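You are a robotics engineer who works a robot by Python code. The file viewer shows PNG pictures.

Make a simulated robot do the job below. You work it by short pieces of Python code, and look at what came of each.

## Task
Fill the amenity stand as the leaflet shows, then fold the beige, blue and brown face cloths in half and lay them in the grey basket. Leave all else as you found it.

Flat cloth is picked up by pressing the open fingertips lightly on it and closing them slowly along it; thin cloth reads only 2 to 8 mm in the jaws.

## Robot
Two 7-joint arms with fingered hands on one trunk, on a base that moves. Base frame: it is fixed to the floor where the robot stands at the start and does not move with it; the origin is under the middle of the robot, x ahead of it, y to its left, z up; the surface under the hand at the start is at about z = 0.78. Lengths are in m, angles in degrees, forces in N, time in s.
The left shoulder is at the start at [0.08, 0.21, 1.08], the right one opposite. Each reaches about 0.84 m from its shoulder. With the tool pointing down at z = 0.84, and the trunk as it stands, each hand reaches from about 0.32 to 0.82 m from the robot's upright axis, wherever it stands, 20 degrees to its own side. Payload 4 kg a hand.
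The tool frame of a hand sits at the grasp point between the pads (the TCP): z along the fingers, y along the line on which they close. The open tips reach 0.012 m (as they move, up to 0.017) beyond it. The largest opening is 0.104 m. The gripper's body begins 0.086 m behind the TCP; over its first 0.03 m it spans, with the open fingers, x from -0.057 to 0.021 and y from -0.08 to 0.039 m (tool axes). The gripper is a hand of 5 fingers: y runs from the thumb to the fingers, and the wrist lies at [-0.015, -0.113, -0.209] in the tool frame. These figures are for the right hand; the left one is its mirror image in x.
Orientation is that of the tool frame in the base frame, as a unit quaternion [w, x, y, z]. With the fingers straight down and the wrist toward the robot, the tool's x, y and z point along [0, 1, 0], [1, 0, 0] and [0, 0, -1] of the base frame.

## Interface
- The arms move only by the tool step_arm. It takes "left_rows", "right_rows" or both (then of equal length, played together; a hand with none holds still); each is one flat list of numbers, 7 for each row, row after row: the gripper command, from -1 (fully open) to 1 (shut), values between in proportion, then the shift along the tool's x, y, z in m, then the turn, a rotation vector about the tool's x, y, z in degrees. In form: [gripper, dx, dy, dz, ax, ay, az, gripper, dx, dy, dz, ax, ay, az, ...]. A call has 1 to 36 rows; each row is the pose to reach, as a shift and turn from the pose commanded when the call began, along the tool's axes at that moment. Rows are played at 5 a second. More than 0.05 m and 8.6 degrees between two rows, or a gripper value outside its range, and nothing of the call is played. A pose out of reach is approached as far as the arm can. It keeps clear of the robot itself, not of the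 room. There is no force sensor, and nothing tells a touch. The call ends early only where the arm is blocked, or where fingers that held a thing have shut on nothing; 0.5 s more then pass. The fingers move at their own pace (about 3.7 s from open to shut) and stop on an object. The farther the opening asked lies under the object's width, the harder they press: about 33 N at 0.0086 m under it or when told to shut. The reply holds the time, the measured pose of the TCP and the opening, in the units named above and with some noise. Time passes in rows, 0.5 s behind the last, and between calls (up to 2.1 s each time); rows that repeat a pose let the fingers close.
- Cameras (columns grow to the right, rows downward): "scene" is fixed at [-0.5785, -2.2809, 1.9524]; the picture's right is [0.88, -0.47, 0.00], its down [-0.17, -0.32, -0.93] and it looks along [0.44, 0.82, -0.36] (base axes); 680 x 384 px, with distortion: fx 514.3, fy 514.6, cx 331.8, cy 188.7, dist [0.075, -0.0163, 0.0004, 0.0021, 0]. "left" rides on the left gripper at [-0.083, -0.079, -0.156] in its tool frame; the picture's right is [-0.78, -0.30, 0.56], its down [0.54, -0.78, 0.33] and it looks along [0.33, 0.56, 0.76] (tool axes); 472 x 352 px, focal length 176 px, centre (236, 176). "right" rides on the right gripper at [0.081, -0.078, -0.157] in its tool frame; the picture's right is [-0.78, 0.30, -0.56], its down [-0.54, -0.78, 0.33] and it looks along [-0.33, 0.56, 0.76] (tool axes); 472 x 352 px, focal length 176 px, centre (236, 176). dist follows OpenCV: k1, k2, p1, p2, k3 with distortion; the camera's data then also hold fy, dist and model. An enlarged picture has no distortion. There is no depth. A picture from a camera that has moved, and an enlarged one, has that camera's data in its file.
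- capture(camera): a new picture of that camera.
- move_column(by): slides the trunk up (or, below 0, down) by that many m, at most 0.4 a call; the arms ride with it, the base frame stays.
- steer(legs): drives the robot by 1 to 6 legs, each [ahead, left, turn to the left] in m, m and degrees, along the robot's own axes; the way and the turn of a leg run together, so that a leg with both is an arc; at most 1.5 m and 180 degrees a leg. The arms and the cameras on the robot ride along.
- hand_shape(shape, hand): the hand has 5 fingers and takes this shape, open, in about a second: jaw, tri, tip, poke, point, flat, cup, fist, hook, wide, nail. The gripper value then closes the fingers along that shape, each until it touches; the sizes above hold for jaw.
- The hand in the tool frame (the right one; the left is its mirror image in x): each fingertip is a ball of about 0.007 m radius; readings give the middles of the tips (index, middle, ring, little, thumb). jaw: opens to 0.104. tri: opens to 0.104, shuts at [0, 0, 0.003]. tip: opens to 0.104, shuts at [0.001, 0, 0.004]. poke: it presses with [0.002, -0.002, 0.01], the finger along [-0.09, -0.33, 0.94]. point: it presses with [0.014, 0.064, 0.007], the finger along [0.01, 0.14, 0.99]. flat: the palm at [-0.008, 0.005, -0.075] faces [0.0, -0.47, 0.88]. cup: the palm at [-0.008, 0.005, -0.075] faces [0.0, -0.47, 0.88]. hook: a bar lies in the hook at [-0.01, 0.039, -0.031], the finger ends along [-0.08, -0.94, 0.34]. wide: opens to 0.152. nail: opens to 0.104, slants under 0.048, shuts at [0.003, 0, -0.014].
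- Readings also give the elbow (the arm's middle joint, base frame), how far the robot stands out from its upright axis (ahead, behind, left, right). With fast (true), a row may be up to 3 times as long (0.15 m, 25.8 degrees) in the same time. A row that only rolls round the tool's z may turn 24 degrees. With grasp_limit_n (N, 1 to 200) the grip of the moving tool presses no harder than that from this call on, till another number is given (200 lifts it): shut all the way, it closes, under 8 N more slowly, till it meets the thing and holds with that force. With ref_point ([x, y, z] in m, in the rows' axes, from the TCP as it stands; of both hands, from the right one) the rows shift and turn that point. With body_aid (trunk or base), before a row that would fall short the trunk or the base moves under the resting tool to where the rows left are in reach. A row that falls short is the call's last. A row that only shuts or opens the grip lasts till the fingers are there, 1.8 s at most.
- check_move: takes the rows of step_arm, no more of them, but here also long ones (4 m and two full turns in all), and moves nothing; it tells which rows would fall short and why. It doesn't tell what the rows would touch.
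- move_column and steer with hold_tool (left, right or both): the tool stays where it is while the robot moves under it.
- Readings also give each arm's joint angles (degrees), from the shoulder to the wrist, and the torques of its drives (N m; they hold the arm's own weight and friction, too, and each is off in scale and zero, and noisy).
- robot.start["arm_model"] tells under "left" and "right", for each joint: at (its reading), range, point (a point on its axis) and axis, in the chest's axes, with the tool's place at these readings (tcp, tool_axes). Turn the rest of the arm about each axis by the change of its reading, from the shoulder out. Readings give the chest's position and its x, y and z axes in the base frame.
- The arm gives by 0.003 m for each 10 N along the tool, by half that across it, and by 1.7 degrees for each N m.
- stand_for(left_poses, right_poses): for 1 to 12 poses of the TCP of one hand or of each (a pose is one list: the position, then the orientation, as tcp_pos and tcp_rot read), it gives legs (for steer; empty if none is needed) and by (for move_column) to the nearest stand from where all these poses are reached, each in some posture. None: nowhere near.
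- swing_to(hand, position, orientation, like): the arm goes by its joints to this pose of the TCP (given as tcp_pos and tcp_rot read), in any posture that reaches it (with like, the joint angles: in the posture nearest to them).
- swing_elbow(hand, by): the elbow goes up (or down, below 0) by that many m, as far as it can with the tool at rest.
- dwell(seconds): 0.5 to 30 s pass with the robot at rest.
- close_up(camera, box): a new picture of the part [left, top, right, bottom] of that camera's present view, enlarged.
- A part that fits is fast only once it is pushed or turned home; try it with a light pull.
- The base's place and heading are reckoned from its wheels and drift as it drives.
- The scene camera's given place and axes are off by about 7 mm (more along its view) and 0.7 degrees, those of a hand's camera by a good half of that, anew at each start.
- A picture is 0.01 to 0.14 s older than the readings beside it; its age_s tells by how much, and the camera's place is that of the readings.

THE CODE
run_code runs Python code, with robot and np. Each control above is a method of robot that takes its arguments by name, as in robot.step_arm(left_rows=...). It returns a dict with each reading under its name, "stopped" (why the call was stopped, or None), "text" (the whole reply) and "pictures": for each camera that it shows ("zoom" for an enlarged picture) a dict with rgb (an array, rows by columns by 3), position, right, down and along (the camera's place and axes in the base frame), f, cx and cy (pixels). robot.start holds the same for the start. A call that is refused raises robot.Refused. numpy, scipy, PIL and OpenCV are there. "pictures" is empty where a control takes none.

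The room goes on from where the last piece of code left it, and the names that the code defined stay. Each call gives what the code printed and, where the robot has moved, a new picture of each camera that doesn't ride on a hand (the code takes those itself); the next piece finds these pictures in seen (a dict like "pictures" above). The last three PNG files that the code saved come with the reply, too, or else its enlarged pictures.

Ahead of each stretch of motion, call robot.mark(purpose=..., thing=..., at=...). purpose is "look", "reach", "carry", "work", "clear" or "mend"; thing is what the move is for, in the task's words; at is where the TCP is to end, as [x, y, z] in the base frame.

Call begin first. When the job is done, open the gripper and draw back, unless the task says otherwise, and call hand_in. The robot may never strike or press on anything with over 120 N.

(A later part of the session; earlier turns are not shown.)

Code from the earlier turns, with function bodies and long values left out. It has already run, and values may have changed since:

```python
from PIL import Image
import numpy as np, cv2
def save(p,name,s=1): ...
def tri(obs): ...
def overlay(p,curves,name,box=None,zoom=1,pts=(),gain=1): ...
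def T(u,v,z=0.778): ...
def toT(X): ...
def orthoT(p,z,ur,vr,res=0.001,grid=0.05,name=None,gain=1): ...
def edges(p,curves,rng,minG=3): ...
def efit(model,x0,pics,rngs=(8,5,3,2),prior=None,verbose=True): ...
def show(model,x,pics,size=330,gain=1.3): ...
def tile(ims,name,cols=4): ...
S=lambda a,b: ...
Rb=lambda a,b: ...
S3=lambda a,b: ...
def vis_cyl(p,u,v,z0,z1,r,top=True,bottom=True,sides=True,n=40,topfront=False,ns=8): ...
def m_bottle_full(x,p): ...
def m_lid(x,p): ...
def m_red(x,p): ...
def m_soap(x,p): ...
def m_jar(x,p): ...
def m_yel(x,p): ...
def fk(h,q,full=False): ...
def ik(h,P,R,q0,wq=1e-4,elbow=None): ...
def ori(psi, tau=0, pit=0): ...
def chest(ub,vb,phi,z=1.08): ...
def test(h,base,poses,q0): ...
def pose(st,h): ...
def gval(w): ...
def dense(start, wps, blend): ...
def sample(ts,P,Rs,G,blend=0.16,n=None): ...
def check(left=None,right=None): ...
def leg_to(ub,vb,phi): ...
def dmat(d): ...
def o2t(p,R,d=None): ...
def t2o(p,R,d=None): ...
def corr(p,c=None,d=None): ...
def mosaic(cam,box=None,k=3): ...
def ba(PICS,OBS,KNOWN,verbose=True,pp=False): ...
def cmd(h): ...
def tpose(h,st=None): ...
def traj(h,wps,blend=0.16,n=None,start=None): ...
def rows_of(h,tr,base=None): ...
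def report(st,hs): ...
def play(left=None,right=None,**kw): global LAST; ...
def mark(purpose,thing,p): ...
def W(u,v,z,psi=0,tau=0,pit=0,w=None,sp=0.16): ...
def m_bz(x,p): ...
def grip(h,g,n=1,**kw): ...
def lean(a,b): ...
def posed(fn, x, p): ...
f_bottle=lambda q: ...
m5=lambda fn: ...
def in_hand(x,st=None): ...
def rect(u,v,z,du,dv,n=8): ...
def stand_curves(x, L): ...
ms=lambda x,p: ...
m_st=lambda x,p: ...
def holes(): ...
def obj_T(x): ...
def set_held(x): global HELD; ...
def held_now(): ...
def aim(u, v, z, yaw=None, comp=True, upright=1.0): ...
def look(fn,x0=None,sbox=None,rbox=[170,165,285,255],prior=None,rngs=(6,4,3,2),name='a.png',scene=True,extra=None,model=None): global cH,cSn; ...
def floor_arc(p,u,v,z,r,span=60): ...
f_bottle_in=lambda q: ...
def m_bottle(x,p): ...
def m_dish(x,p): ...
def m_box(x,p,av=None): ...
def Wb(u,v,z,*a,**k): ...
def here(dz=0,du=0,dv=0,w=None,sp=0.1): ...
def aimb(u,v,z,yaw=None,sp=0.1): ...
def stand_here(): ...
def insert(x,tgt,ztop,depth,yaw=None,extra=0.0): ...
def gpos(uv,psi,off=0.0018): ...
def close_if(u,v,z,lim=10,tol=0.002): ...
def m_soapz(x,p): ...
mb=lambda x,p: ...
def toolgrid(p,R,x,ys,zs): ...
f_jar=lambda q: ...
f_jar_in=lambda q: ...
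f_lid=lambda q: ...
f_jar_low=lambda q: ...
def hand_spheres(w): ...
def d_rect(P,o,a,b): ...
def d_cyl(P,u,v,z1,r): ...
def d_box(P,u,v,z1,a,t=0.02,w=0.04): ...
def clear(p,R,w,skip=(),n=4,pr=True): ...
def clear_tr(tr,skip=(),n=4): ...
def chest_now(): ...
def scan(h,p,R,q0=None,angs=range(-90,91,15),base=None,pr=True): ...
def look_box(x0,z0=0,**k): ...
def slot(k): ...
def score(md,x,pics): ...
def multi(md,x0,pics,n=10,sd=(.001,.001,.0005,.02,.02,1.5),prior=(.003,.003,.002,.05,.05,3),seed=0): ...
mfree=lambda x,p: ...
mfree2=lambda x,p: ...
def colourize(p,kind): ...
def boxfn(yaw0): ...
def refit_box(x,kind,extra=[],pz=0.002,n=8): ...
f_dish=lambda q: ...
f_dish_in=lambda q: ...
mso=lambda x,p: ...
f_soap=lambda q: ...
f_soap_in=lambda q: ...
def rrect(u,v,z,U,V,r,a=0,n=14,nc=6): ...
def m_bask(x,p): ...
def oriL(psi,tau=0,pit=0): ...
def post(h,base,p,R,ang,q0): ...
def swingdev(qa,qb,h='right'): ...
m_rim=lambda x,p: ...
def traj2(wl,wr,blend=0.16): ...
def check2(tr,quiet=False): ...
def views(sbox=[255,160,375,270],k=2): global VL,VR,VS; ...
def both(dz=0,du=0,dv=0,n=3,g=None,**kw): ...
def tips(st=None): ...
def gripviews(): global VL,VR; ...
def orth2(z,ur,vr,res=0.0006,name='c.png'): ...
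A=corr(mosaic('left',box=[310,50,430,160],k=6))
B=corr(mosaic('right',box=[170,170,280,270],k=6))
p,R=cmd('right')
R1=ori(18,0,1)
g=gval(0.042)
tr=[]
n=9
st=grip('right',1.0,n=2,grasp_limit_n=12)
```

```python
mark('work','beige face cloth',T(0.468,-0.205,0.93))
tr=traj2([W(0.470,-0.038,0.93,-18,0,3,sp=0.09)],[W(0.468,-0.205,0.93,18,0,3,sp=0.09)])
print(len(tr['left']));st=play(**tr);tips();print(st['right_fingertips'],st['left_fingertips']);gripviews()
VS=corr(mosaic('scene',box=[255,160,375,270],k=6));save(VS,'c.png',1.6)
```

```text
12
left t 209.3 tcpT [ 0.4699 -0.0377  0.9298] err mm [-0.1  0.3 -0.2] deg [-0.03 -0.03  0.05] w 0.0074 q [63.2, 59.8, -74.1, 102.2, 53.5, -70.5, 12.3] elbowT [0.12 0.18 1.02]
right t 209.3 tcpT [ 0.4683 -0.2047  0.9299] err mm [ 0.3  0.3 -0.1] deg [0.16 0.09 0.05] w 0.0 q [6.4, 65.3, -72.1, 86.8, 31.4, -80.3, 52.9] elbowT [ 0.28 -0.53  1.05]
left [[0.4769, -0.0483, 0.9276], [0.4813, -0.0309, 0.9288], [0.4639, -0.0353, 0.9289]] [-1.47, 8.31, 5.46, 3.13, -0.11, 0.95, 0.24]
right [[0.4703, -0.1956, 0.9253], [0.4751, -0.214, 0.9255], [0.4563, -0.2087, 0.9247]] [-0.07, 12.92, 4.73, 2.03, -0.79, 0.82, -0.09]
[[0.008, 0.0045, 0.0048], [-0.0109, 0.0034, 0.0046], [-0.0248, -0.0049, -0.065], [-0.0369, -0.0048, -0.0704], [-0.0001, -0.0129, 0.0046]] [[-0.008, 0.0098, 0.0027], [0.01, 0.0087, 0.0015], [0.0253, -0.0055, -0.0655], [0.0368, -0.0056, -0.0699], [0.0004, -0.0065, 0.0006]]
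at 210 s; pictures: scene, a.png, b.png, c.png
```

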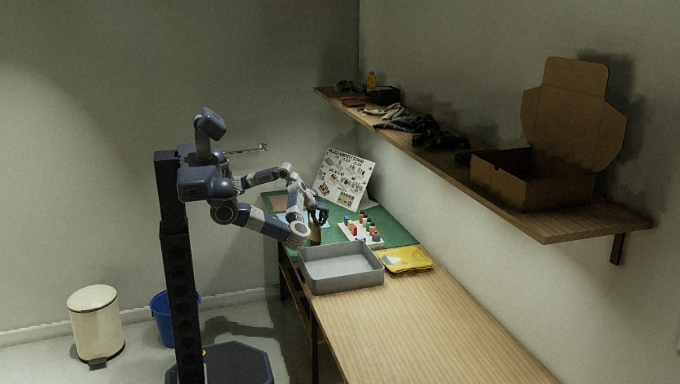

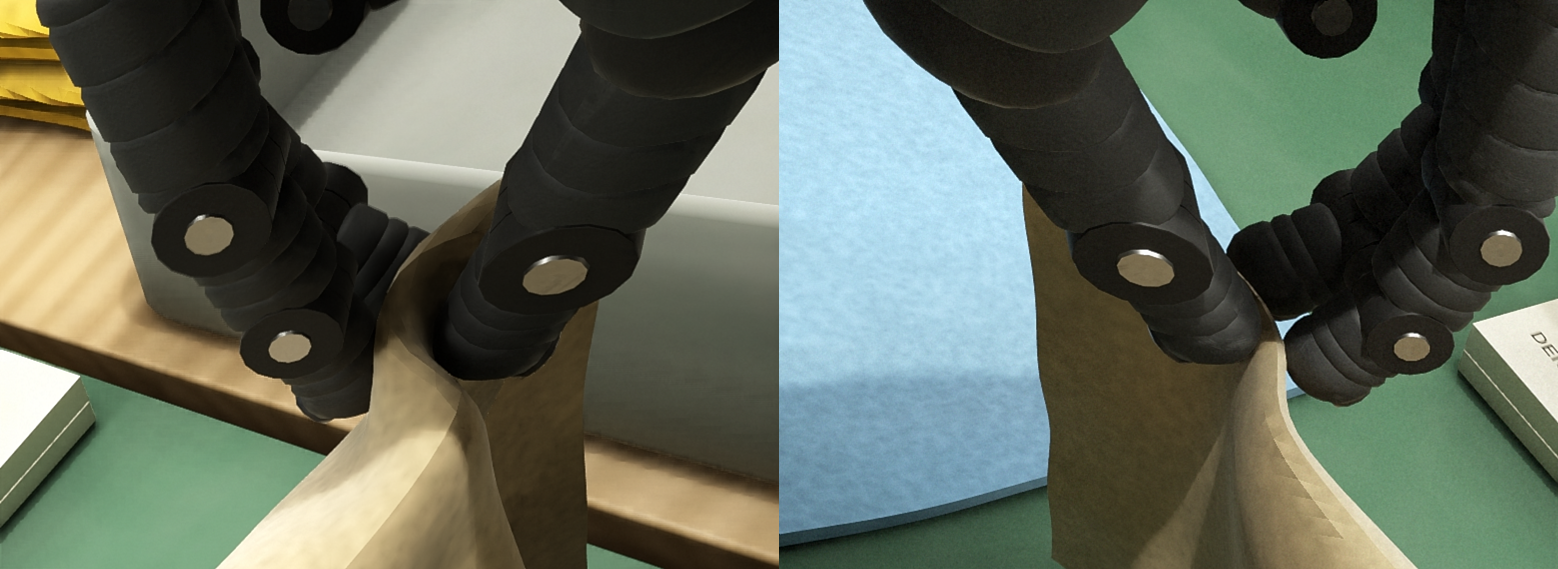

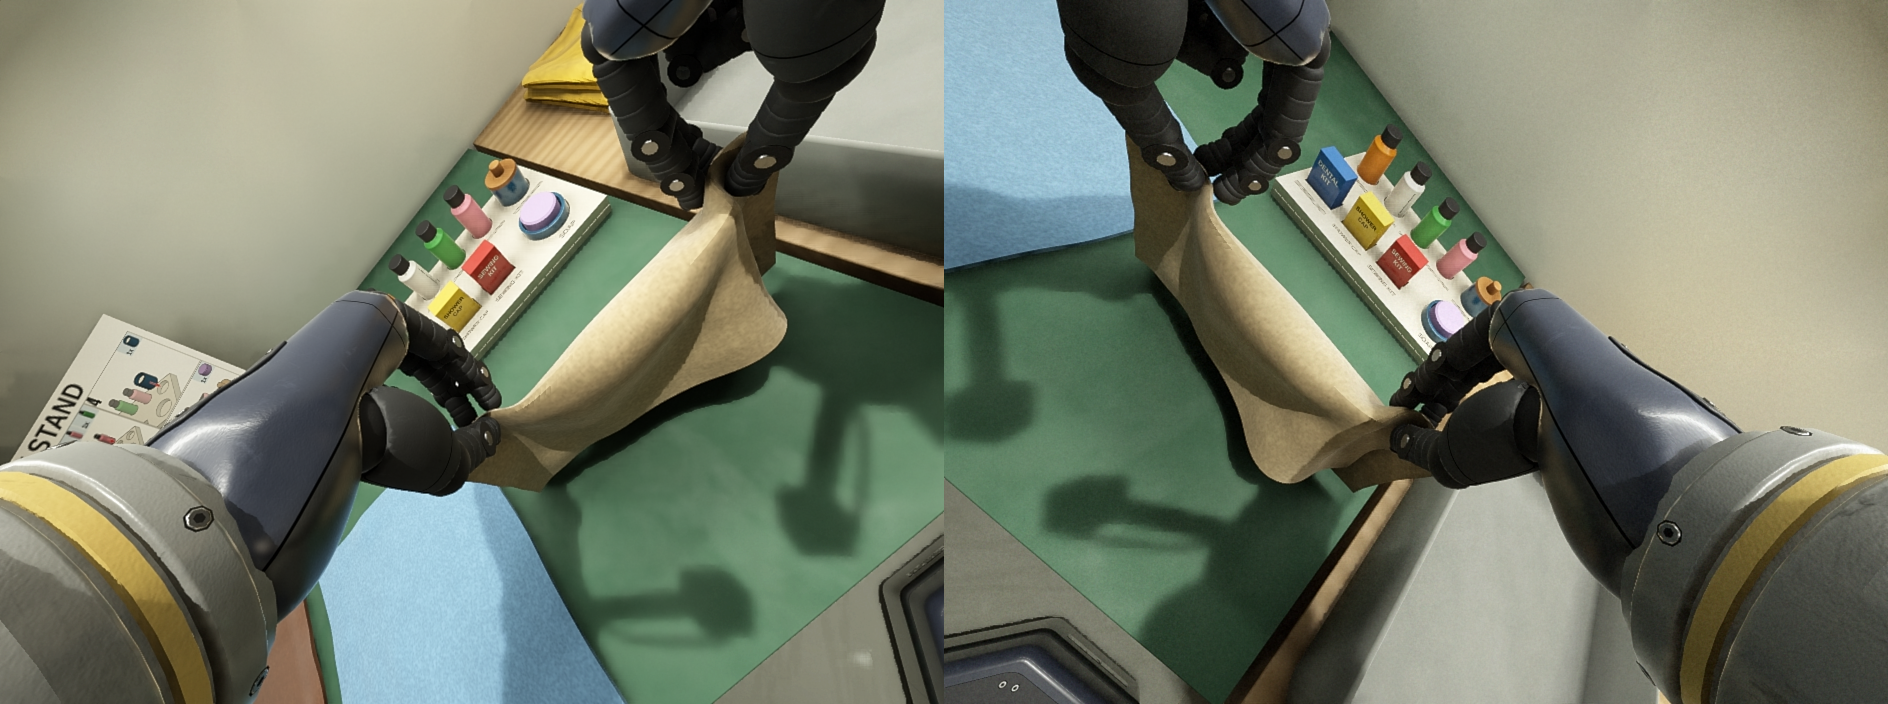

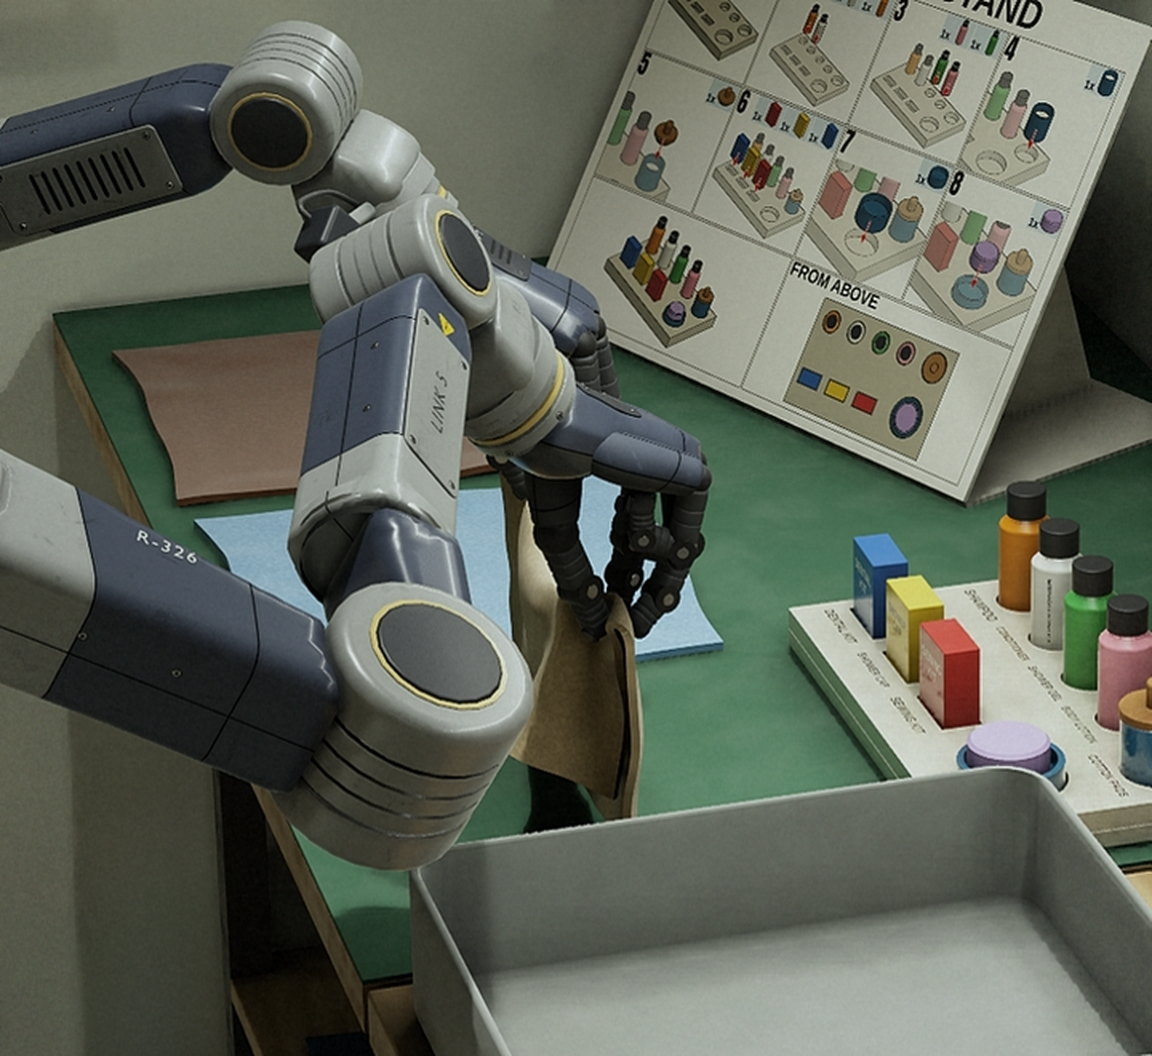

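```python
for a,b in [((775,265),(1355-944,490)),((545,488),(1165-944,287)),((787,328),(1285-944,483))]:
    X,e=tri([(VL,*a),(VR,*b)]);print(toT(X).round(4),np.round(e,4))
S=corr(mosaic('scene',box=[295,205,335,255],k=6));save(S,'a.png',4)
A=corr(mosaic('left',box=[220,40,410,260],k=4));B=corr(mosaic('right',box=[70,40,260,260],k=4));save(A,'b.png',1.3);save(B,'c.png',1.3)
```

```text
[ 0.4632 -0.2438  0.8005] [0.0017 0.0017]
[0.5165 0.0314 0.6694] [0.0025 0.0025]
[ 0.4209 -0.1914  0.8364] [0.0011 0.0011]
at 210 s; pictures: b.png, c.png
```

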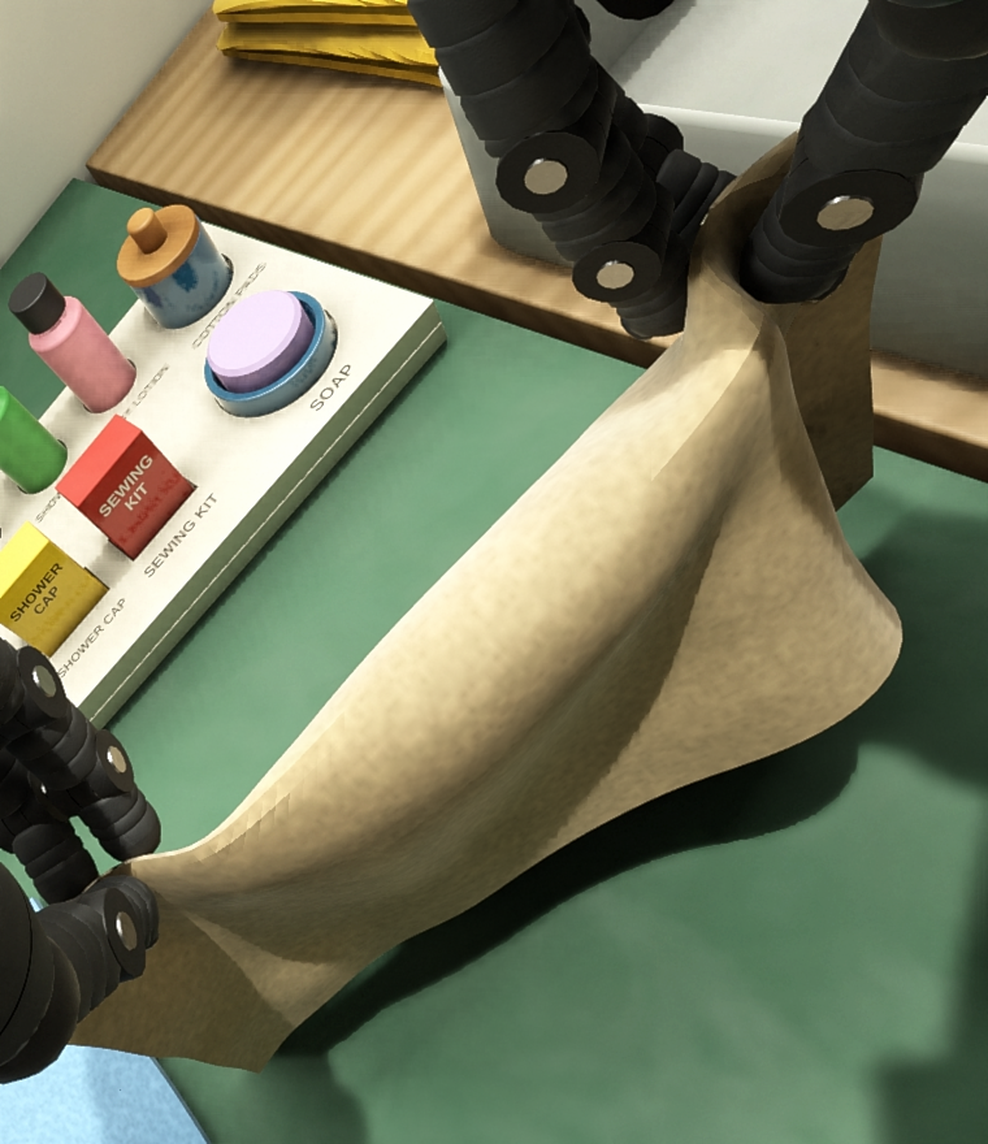

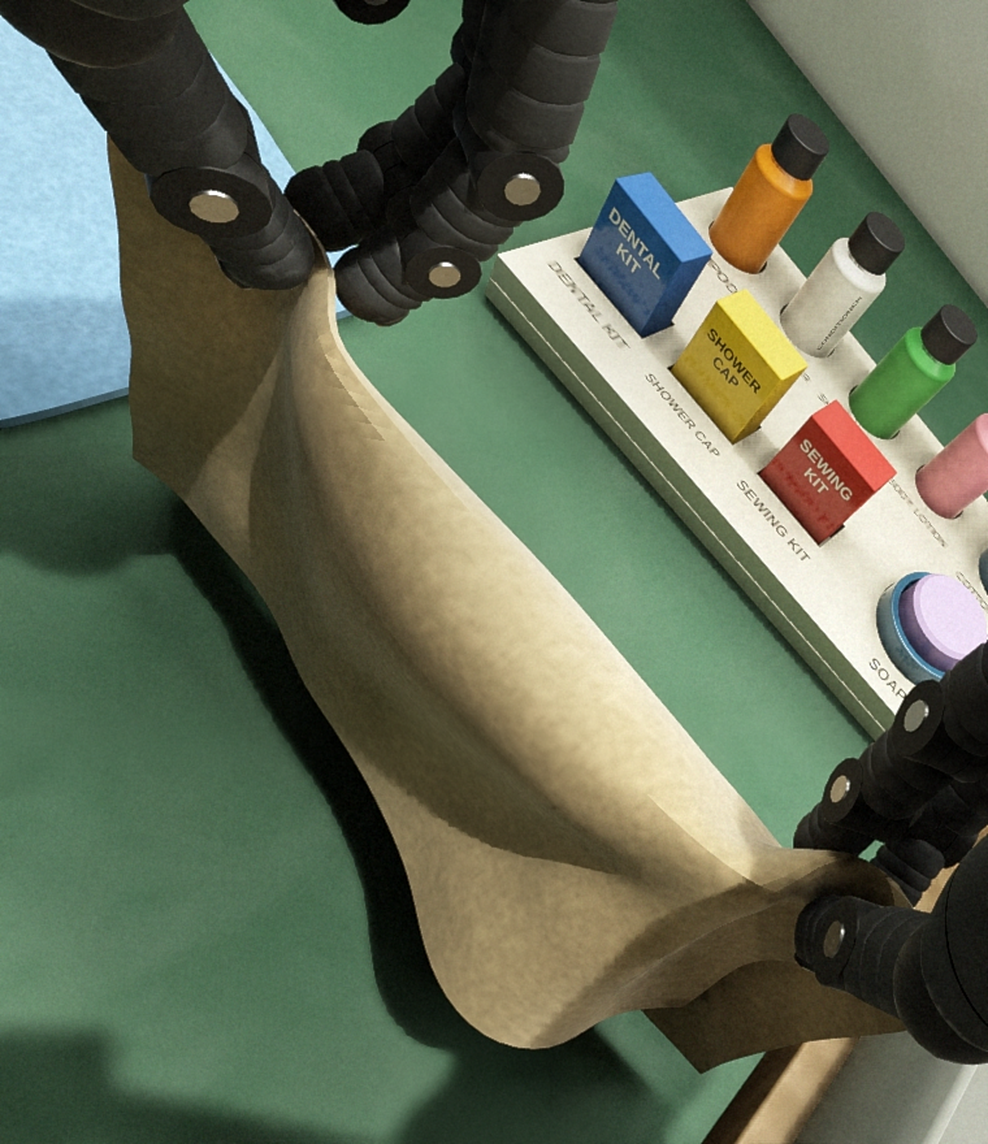

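```python
for a,b in [((872,478),(703,1072)),((262,1071),(133,457))]:
    X,e=tri([(A,a[0]/1.3,a[1]/1.3),(B,b[0]/1.3,b[1]/1.3)]);print(toT(X).round(4),np.round(e,4))
print(S['rgb'].shape)
pts=[T(0.463,-0.235,z) for z in np.arange(0.79,0.945,0.01)]
overlay(S,[],'d.png',zoom=3,pts=pts,gain=1.3);
```

```text
[ 0.4635 -0.2457  0.798 ] [0.0007 0.0007]
[ 0.4614 -0.0065  0.8187] [0.0003 0.0003]
(385, 680, 3)
at 210 s; pictures: none, as the robot has not moved
```

```python
overlay(S,[],'a.png',box=[200,0,480,385],zoom=3,pts=pts,gain=1.3);
print(toT(np.array(S['position'])))
```

```text
[-0.0972 -2.3435  1.9468]
at 210 s; pictures: a.png
```

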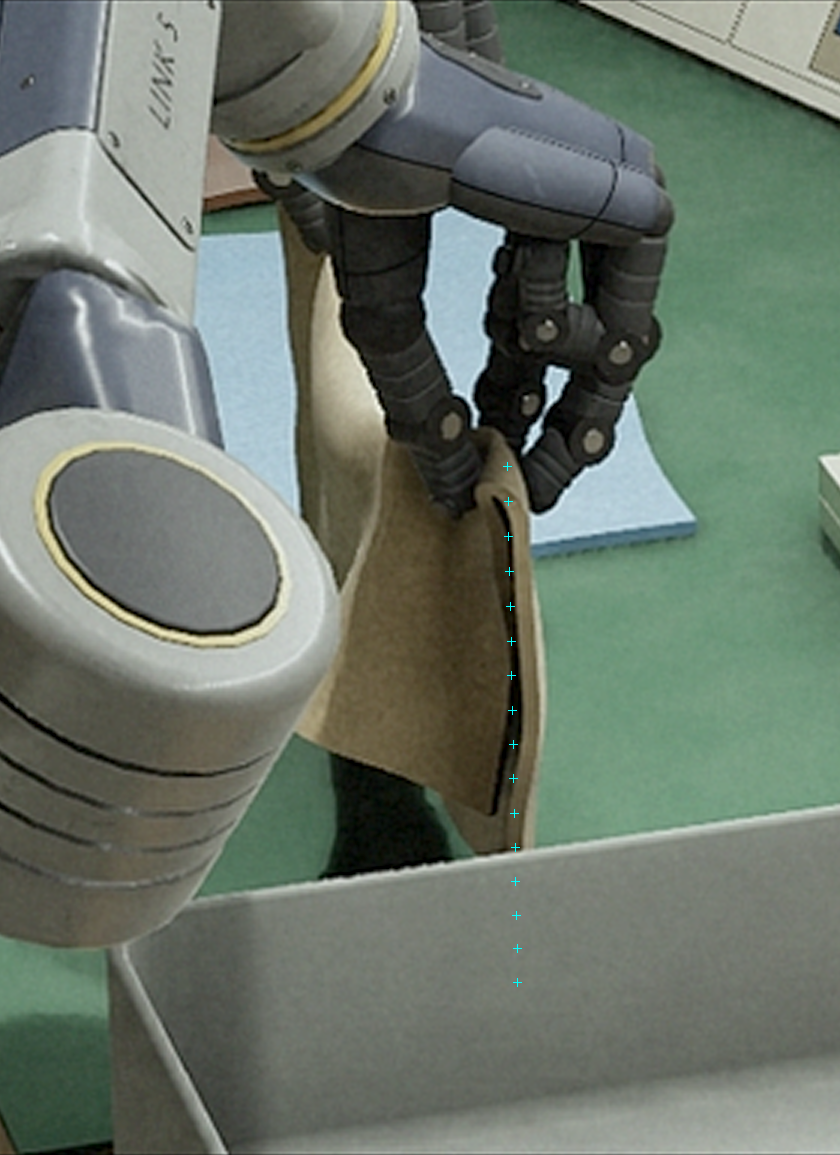

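```python
VLb,VRb=-0.353,-0.520
def pair(u,z,pit,vl=None,vr=None,sp=0.16,w=None,psi=18): return W(u,VLb if vl is None else vl,z,-psi,0,pit,w=w,sp=sp),W(u,VRb if vr is None else vr,z,psi,0,pit,w=w,sp=sp)
def tr_of(ps): return traj2([p[0] for p in ps],[p[1] for p in ps])
for pit in (6,12,18):
    ps=[pair(0.46,1.025,pit,-0.05,-0.217),pair(0.42,1.025,pit)]
    tr=tr_of(ps);print(pit,len(tr['left']));check2(tr)
ps=[pair(0.46,1.025,14,-0.05,-0.217,sp=0.3),pair(0.42,1.025,14,sp=0.3),pair(0.38,0.89,4,sp=0.3),pair(0.49,0.81,0,sp=0.3)]
tr=tr_of(ps);print(len(tr['left']));check2(tr)
print([ (j['range']) for j in robot.start['arm_model']['left']['joints']] if 'joints' in robot.start['arm_model']['left'] else robot.start['arm_model']['left'])
```

```text
6 17
['every row is in reach']
12 17
['every row is in reach']
18 17
['every row is in reach']
15
['every row is in reach']
{'at': [58.01, 67.25, -49.54, 101.92, 53.61, -97.65, 20.64], 'range': [[-107.0, 107.0], [-66.0, 124.0], [-147.0, 147.0], [2.0, 147.0], [-164.0, 164.0], [-115.0, 115.0], [-172.0, 172.0]], 'point': [[0.0769, 0.2085, 0.0706], [0.0771, 0.2086, 0.0006], [0.1212, 0.279, -0.034], [0.2084, 0.4472, -0.1267], [0.2589, 0.3992, -0.0577], [0.3933, 0.3281, 0.0783], [0.4356, 0.3282, 0.0226]], 'axis': [[-0.0027, -0.0013, 1.0], [0.8481, -0.5298, 0.0016], [-0.4896, -0.7827, 0.3844], [0.3964, -0.5924, -0.7013], [-0.6588, 0.3485, -0.6667], [-0.2795, -0.9362, -0.2131], [-0.6046, -0.0008, 0.7966]], 'slides': [False, False, False, False, False, False, False], 'tcp': [0.5075, 0.3133, -0.1305], 'tool_axes': [[-0.0013, 1.0, 0.0001], [1.0, 0.0013, 0.0035], [0.0035, 0.0001, -1.0]]}
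at 210 s; pictures: scene
```

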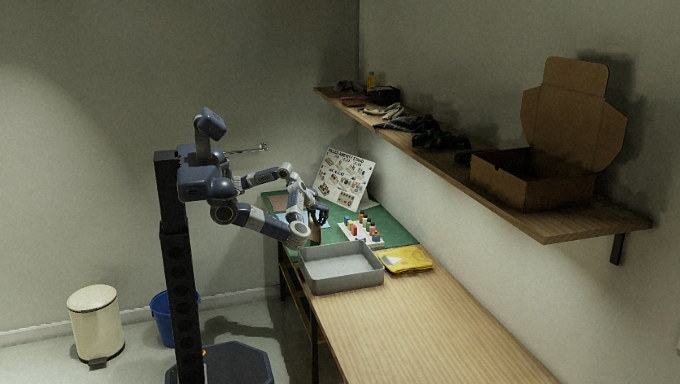

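```python
mark('carry','beige face cloth',T(0.43,VRb,1.02))
ps=[pair(0.465,1.025,6,-0.055,-0.222,sp=0.14),pair(0.43,1.02,6,sp=0.16)]
st=play(**tr_of(ps));tips()
S=corr(mosaic('scene',box=[295,200,385,290],k=6));save(S,'c.png',2)
gripviews()
```

```text
left t 214.8 tcpT [ 0.4303 -0.3524  1.0205] err mm [0.3 0.6 0.5] deg [-0.05 -0.06 -0.11] w 0.0072 q [7.3, 78.3, -71.3, 97.4, 40.4, -90.8, 61.7] elbowT [ 0.31 -0.01  1.11]
right t 214.8 tcpT [ 0.4294 -0.52    1.0198] err mm [-0.6 -0.  -0.2] deg [0.14 0.17 0.05] w 0.0 q [61.4, 61.6, -57.7, 111.8, 59.0, -86.1, 13.1] elbowT [ 0.12 -0.72  1.03]
left [[0.438, -0.3642, 1.0192], [0.4423, -0.3463, 1.018], [0.4243, -0.3501, 1.0192]] [-1.67, 10.34, 5.8, 1.48, -0.73, 0.51, 0.21]
right [[0.4316, -0.5109, 1.0155], [0.4364, -0.5292, 1.0155], [0.4177, -0.5239, 1.0139]] [-0.04, 9.13, 3.61, 0.75, -0.44, 1.32, -0.09]
at 215 s; pictures: scene, c.png, a.png, b.png
```

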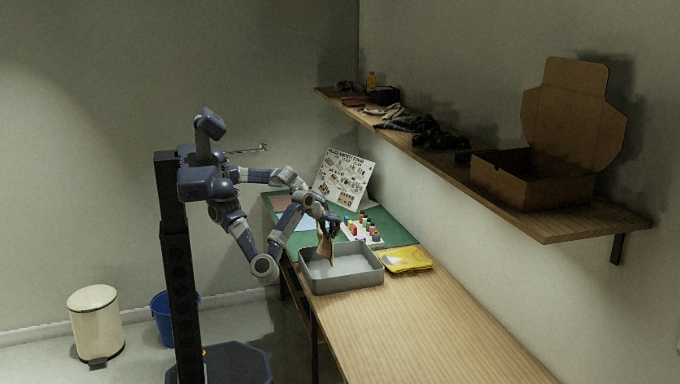

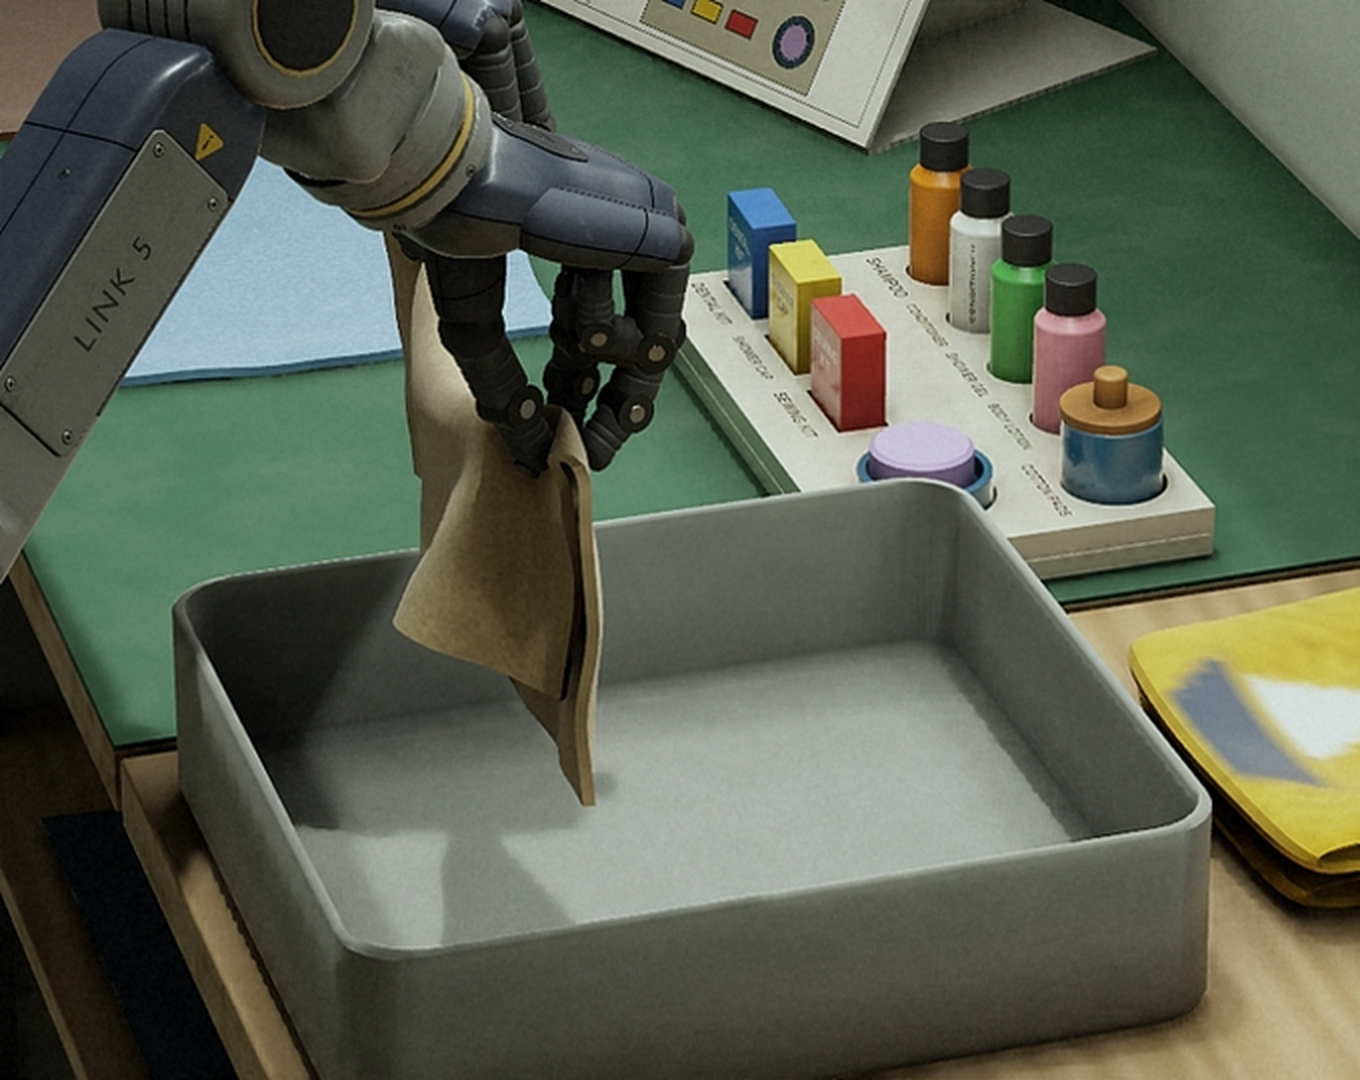

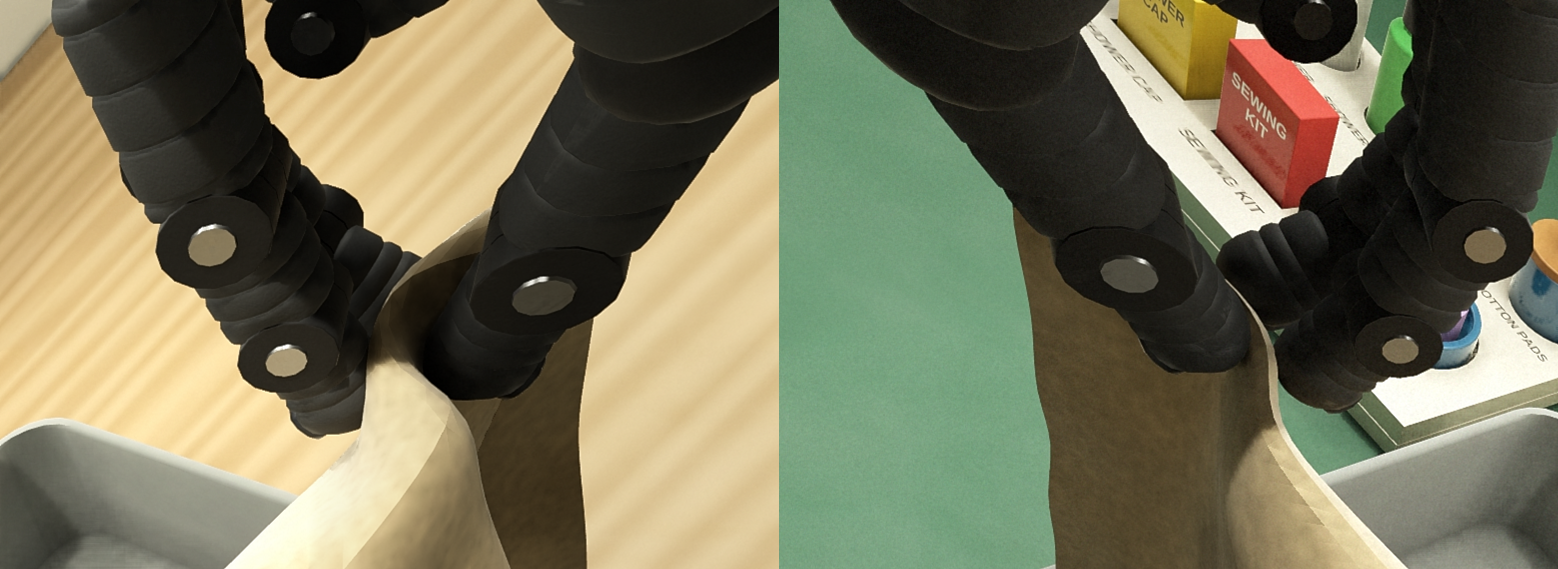

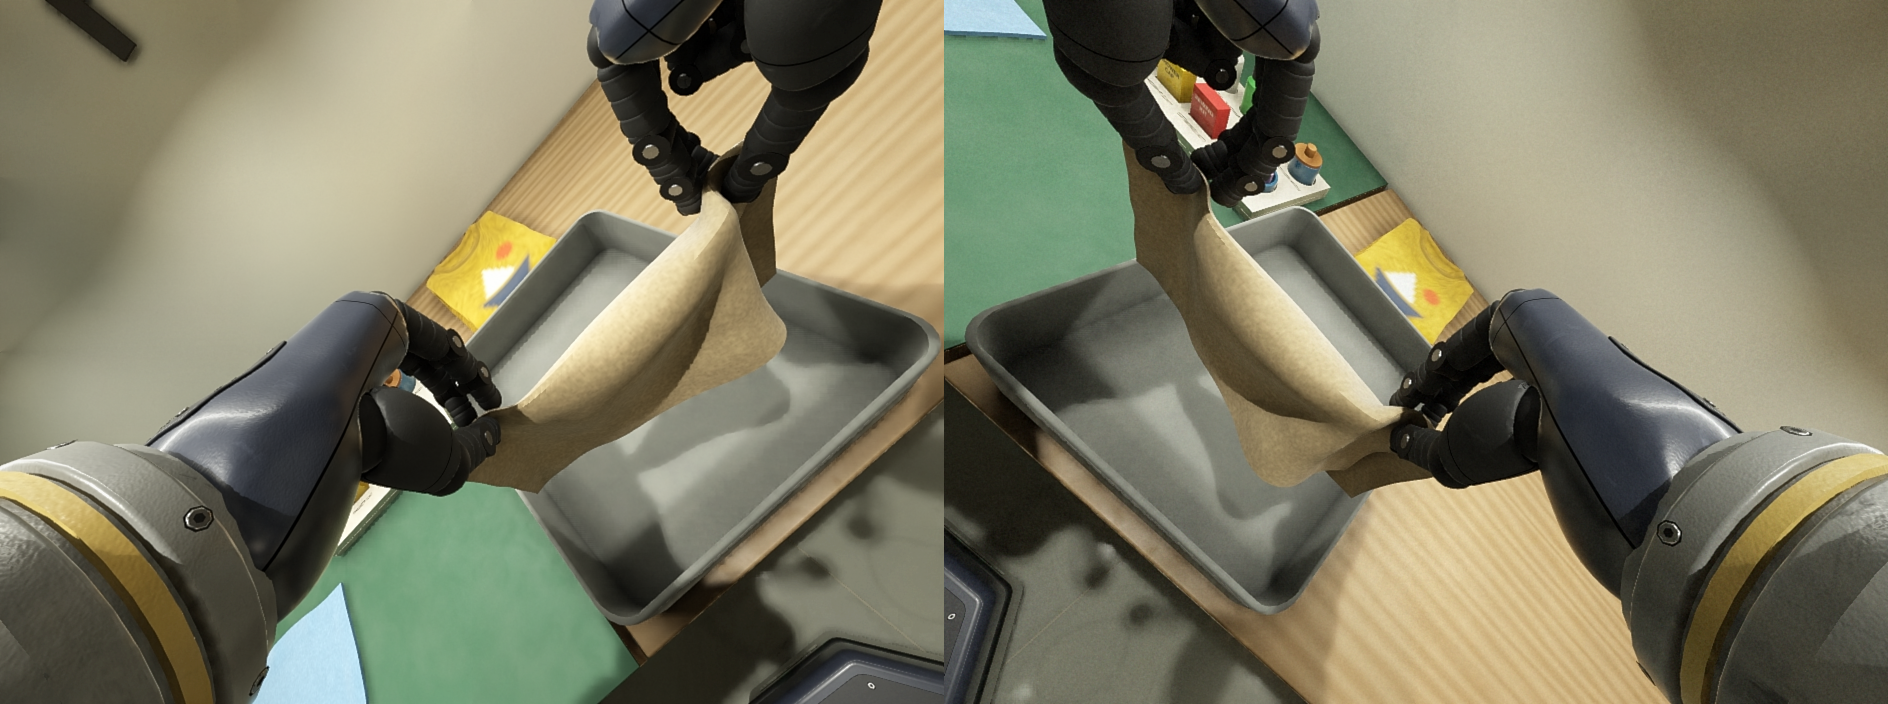

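```python
mark('work','beige face cloth',T(0.455,VRb,0.897))
ps=[pair(0.415,0.93,3,sp=0.14),pair(0.455,0.897,3,sp=0.06)]
ps[-1]=(W(0.455,VLb,0.905,-18,0,3,sp=0.06),ps[-1][1])
st=play(**tr_of(ps));tips()
def bviews(z=0.787):
    global S,VL,VR
    S=corr(mosaic('scene',box=[295,215,385,295],k=6));save(S,'a.png',2)
    VL=corr(mosaic('left',k=3));VR=corr(mosaic('right',k=3))
    hh=min(VL['rgb'].shape[0],VR['rgb'].shape[0]);im=np.hstack([VL['rgb'][:hh,500:],VR['rgb'][:hh,:916]]);Image.fromarray(np.clip(255*(im/255.)**(1/1.25),0,255).astype(np.uint8)).save('b.png')
    Image.fromarray(np.hstack([np.array(orthoT(p,z,(0.33,0.66),(-0.60,-0.28),res=0.0005,grid=0.02,gain=1.25)) for p in(VL,VR)])).save('c.png')
bviews()
```

```text
left t 217.7 tcpT [ 0.4546 -0.3527  0.905 ] err mm [-0.4  0.3  0. ] deg [-0.24  0.11  0.05] w 0.0072 q [9.2, 67.5, -81.6, 89.1, 32.3, -76.7, 61.1] elbowT [ 0.29 -0.    1.06]
right t 217.7 tcpT [ 0.4544 -0.5194  0.8963] err mm [-0.6  0.6 -0.7] deg [-0.18  0.23  0.05] w 0.0 q [63.7, 47.3, -70.7, 103.0, 45.9, -72.7, 4.3] elbowT [ 0.09 -0.68  0.97]
left [[0.4622, -0.3645, 0.9031], [0.4665, -0.3466, 0.902], [0.4485, -0.3504, 0.904]] [-1.17, 10.26, 5.6, 3.09, -0.77, 0.45, 0.29]
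right [[0.4565, -0.5103, 0.8918], [0.4612, -0.5286, 0.8919], [0.4424, -0.5234, 0.891]] [-0.21, 8.74, 3.42, 3.06, -0.24, 1.32, -0.06]
at 218 s; pictures: scene, a.png, b.png, c.png
```

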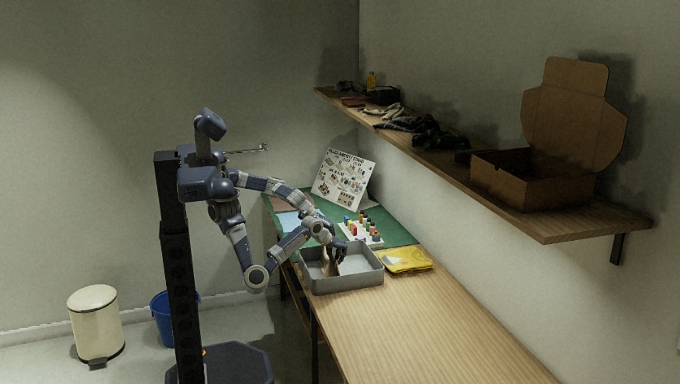

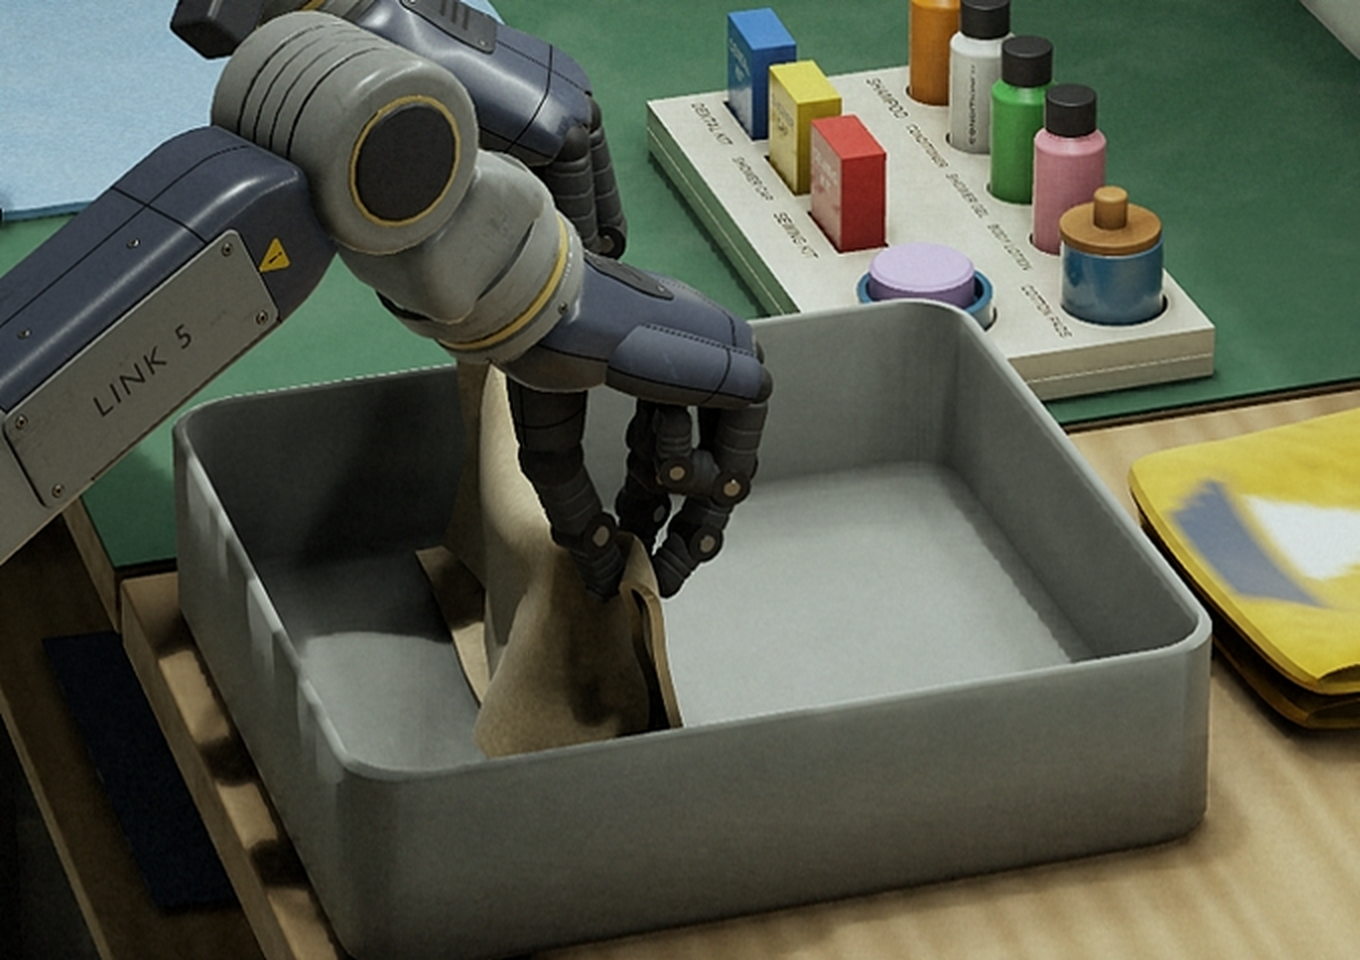

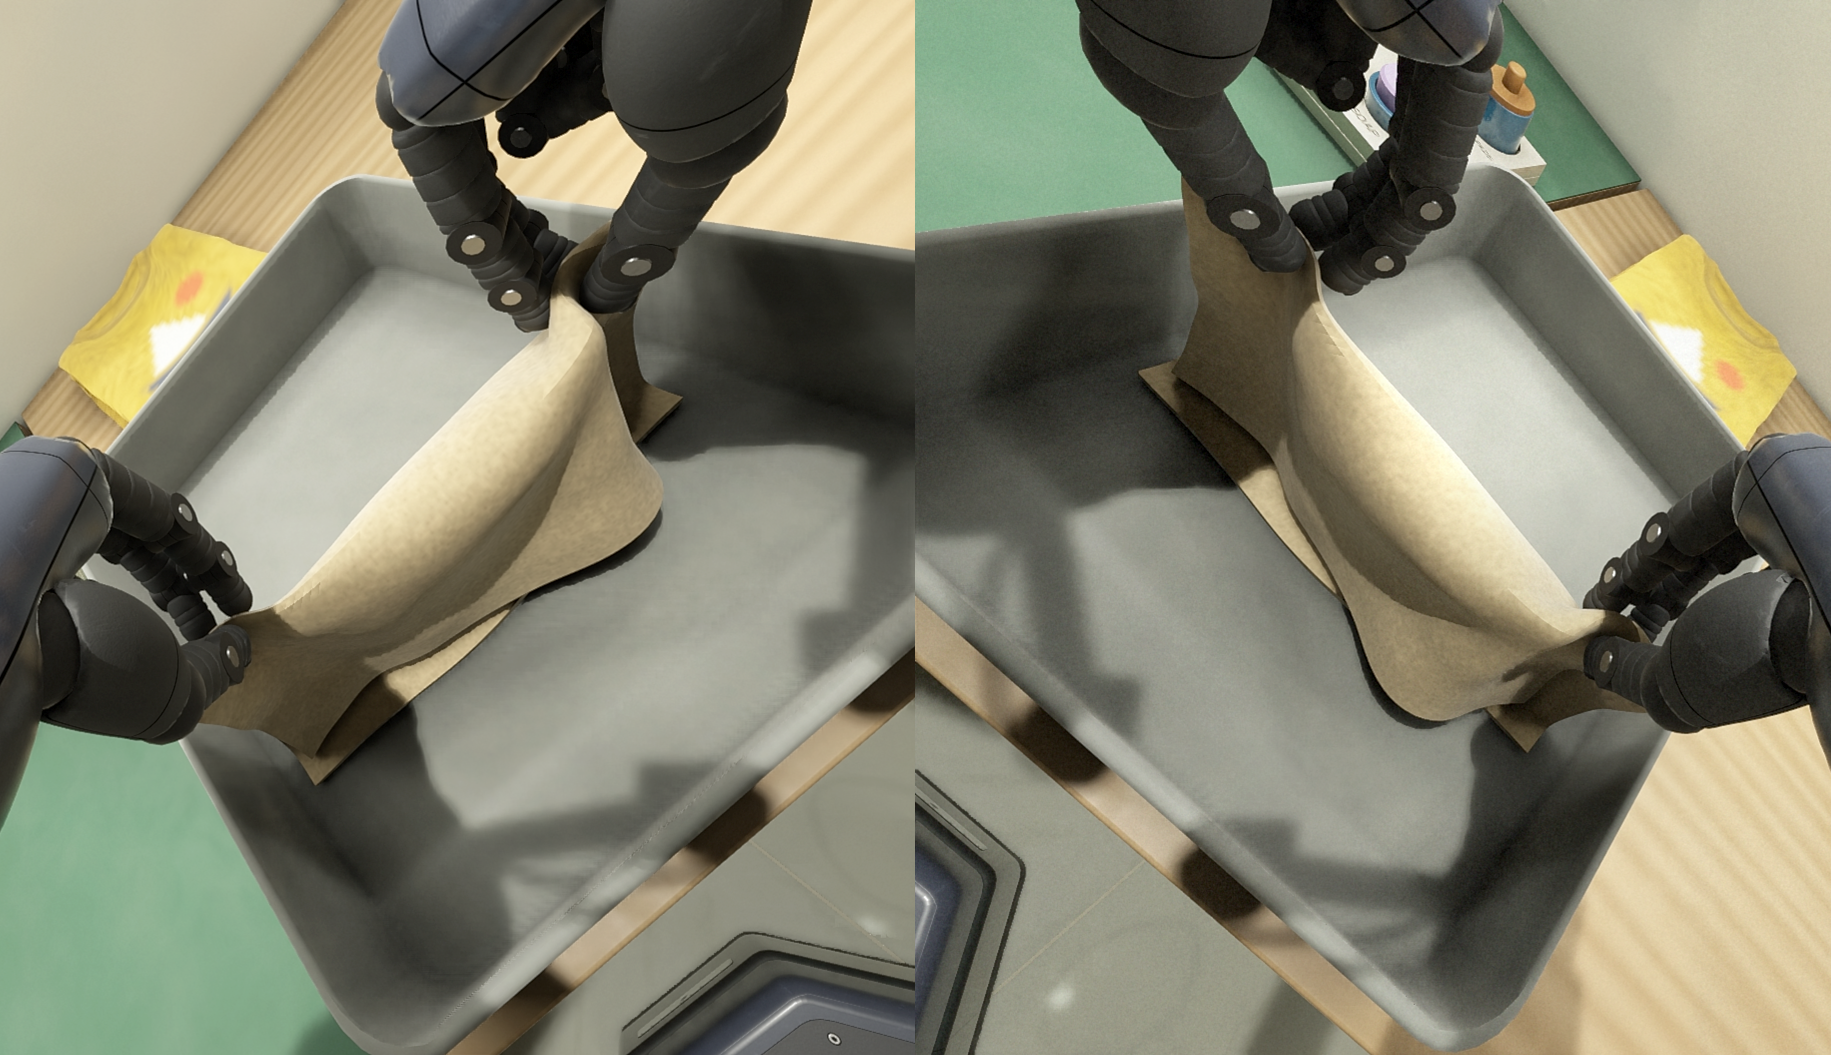

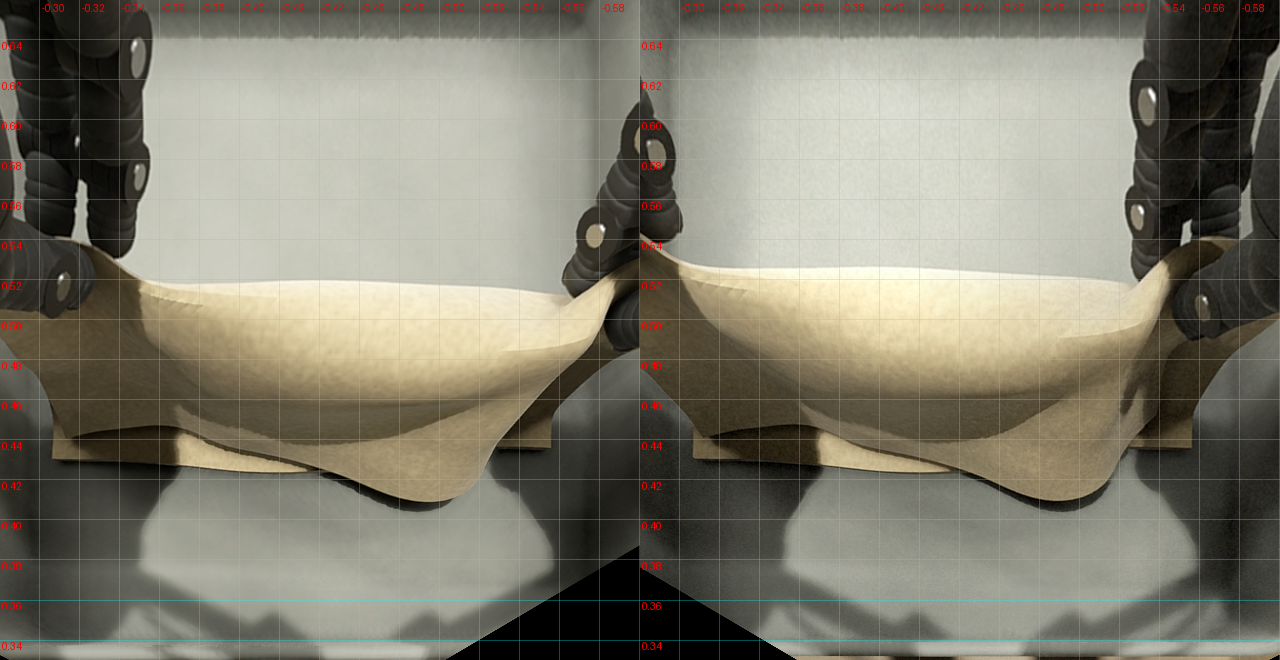

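```python
mark('work','beige face cloth',T(0.425,VRb,0.880))
tr=traj2([W(0.437,VLb,0.905,-18,0,3,sp=0.05),W(0.428,VLb,0.897,-18,0,3,sp=0.05)],[W(0.434,VRb,0.893,18,0,3,sp=0.05),W(0.424,VRb,0.880,18,0,3,sp=0.05)])
st=play(**tr);bviews()
```

```text
left t 219.5 tcpT [ 0.4278 -0.3529  0.8974] err mm [-0.2  0.1  0.4] deg [-0.18  0.01  0.05] w 0.0072 q [9.8, 66.0, -83.9, 93.8, 29.9, -79.1, 65.0] elbowT [0.29 0.   1.06]
right t 219.5 tcpT [ 0.4242 -0.5198  0.8793] err mm [ 0.2  0.2 -0.7] deg [-0.18  0.23  0.05] w 0.0 q [71.5, 42.3, -76.2, 108.3, 43.3, -72.3, 2.5] elbowT [ 0.06 -0.68  0.96]
at 220 s; pictures: scene, a.png, b.png, c.png
```

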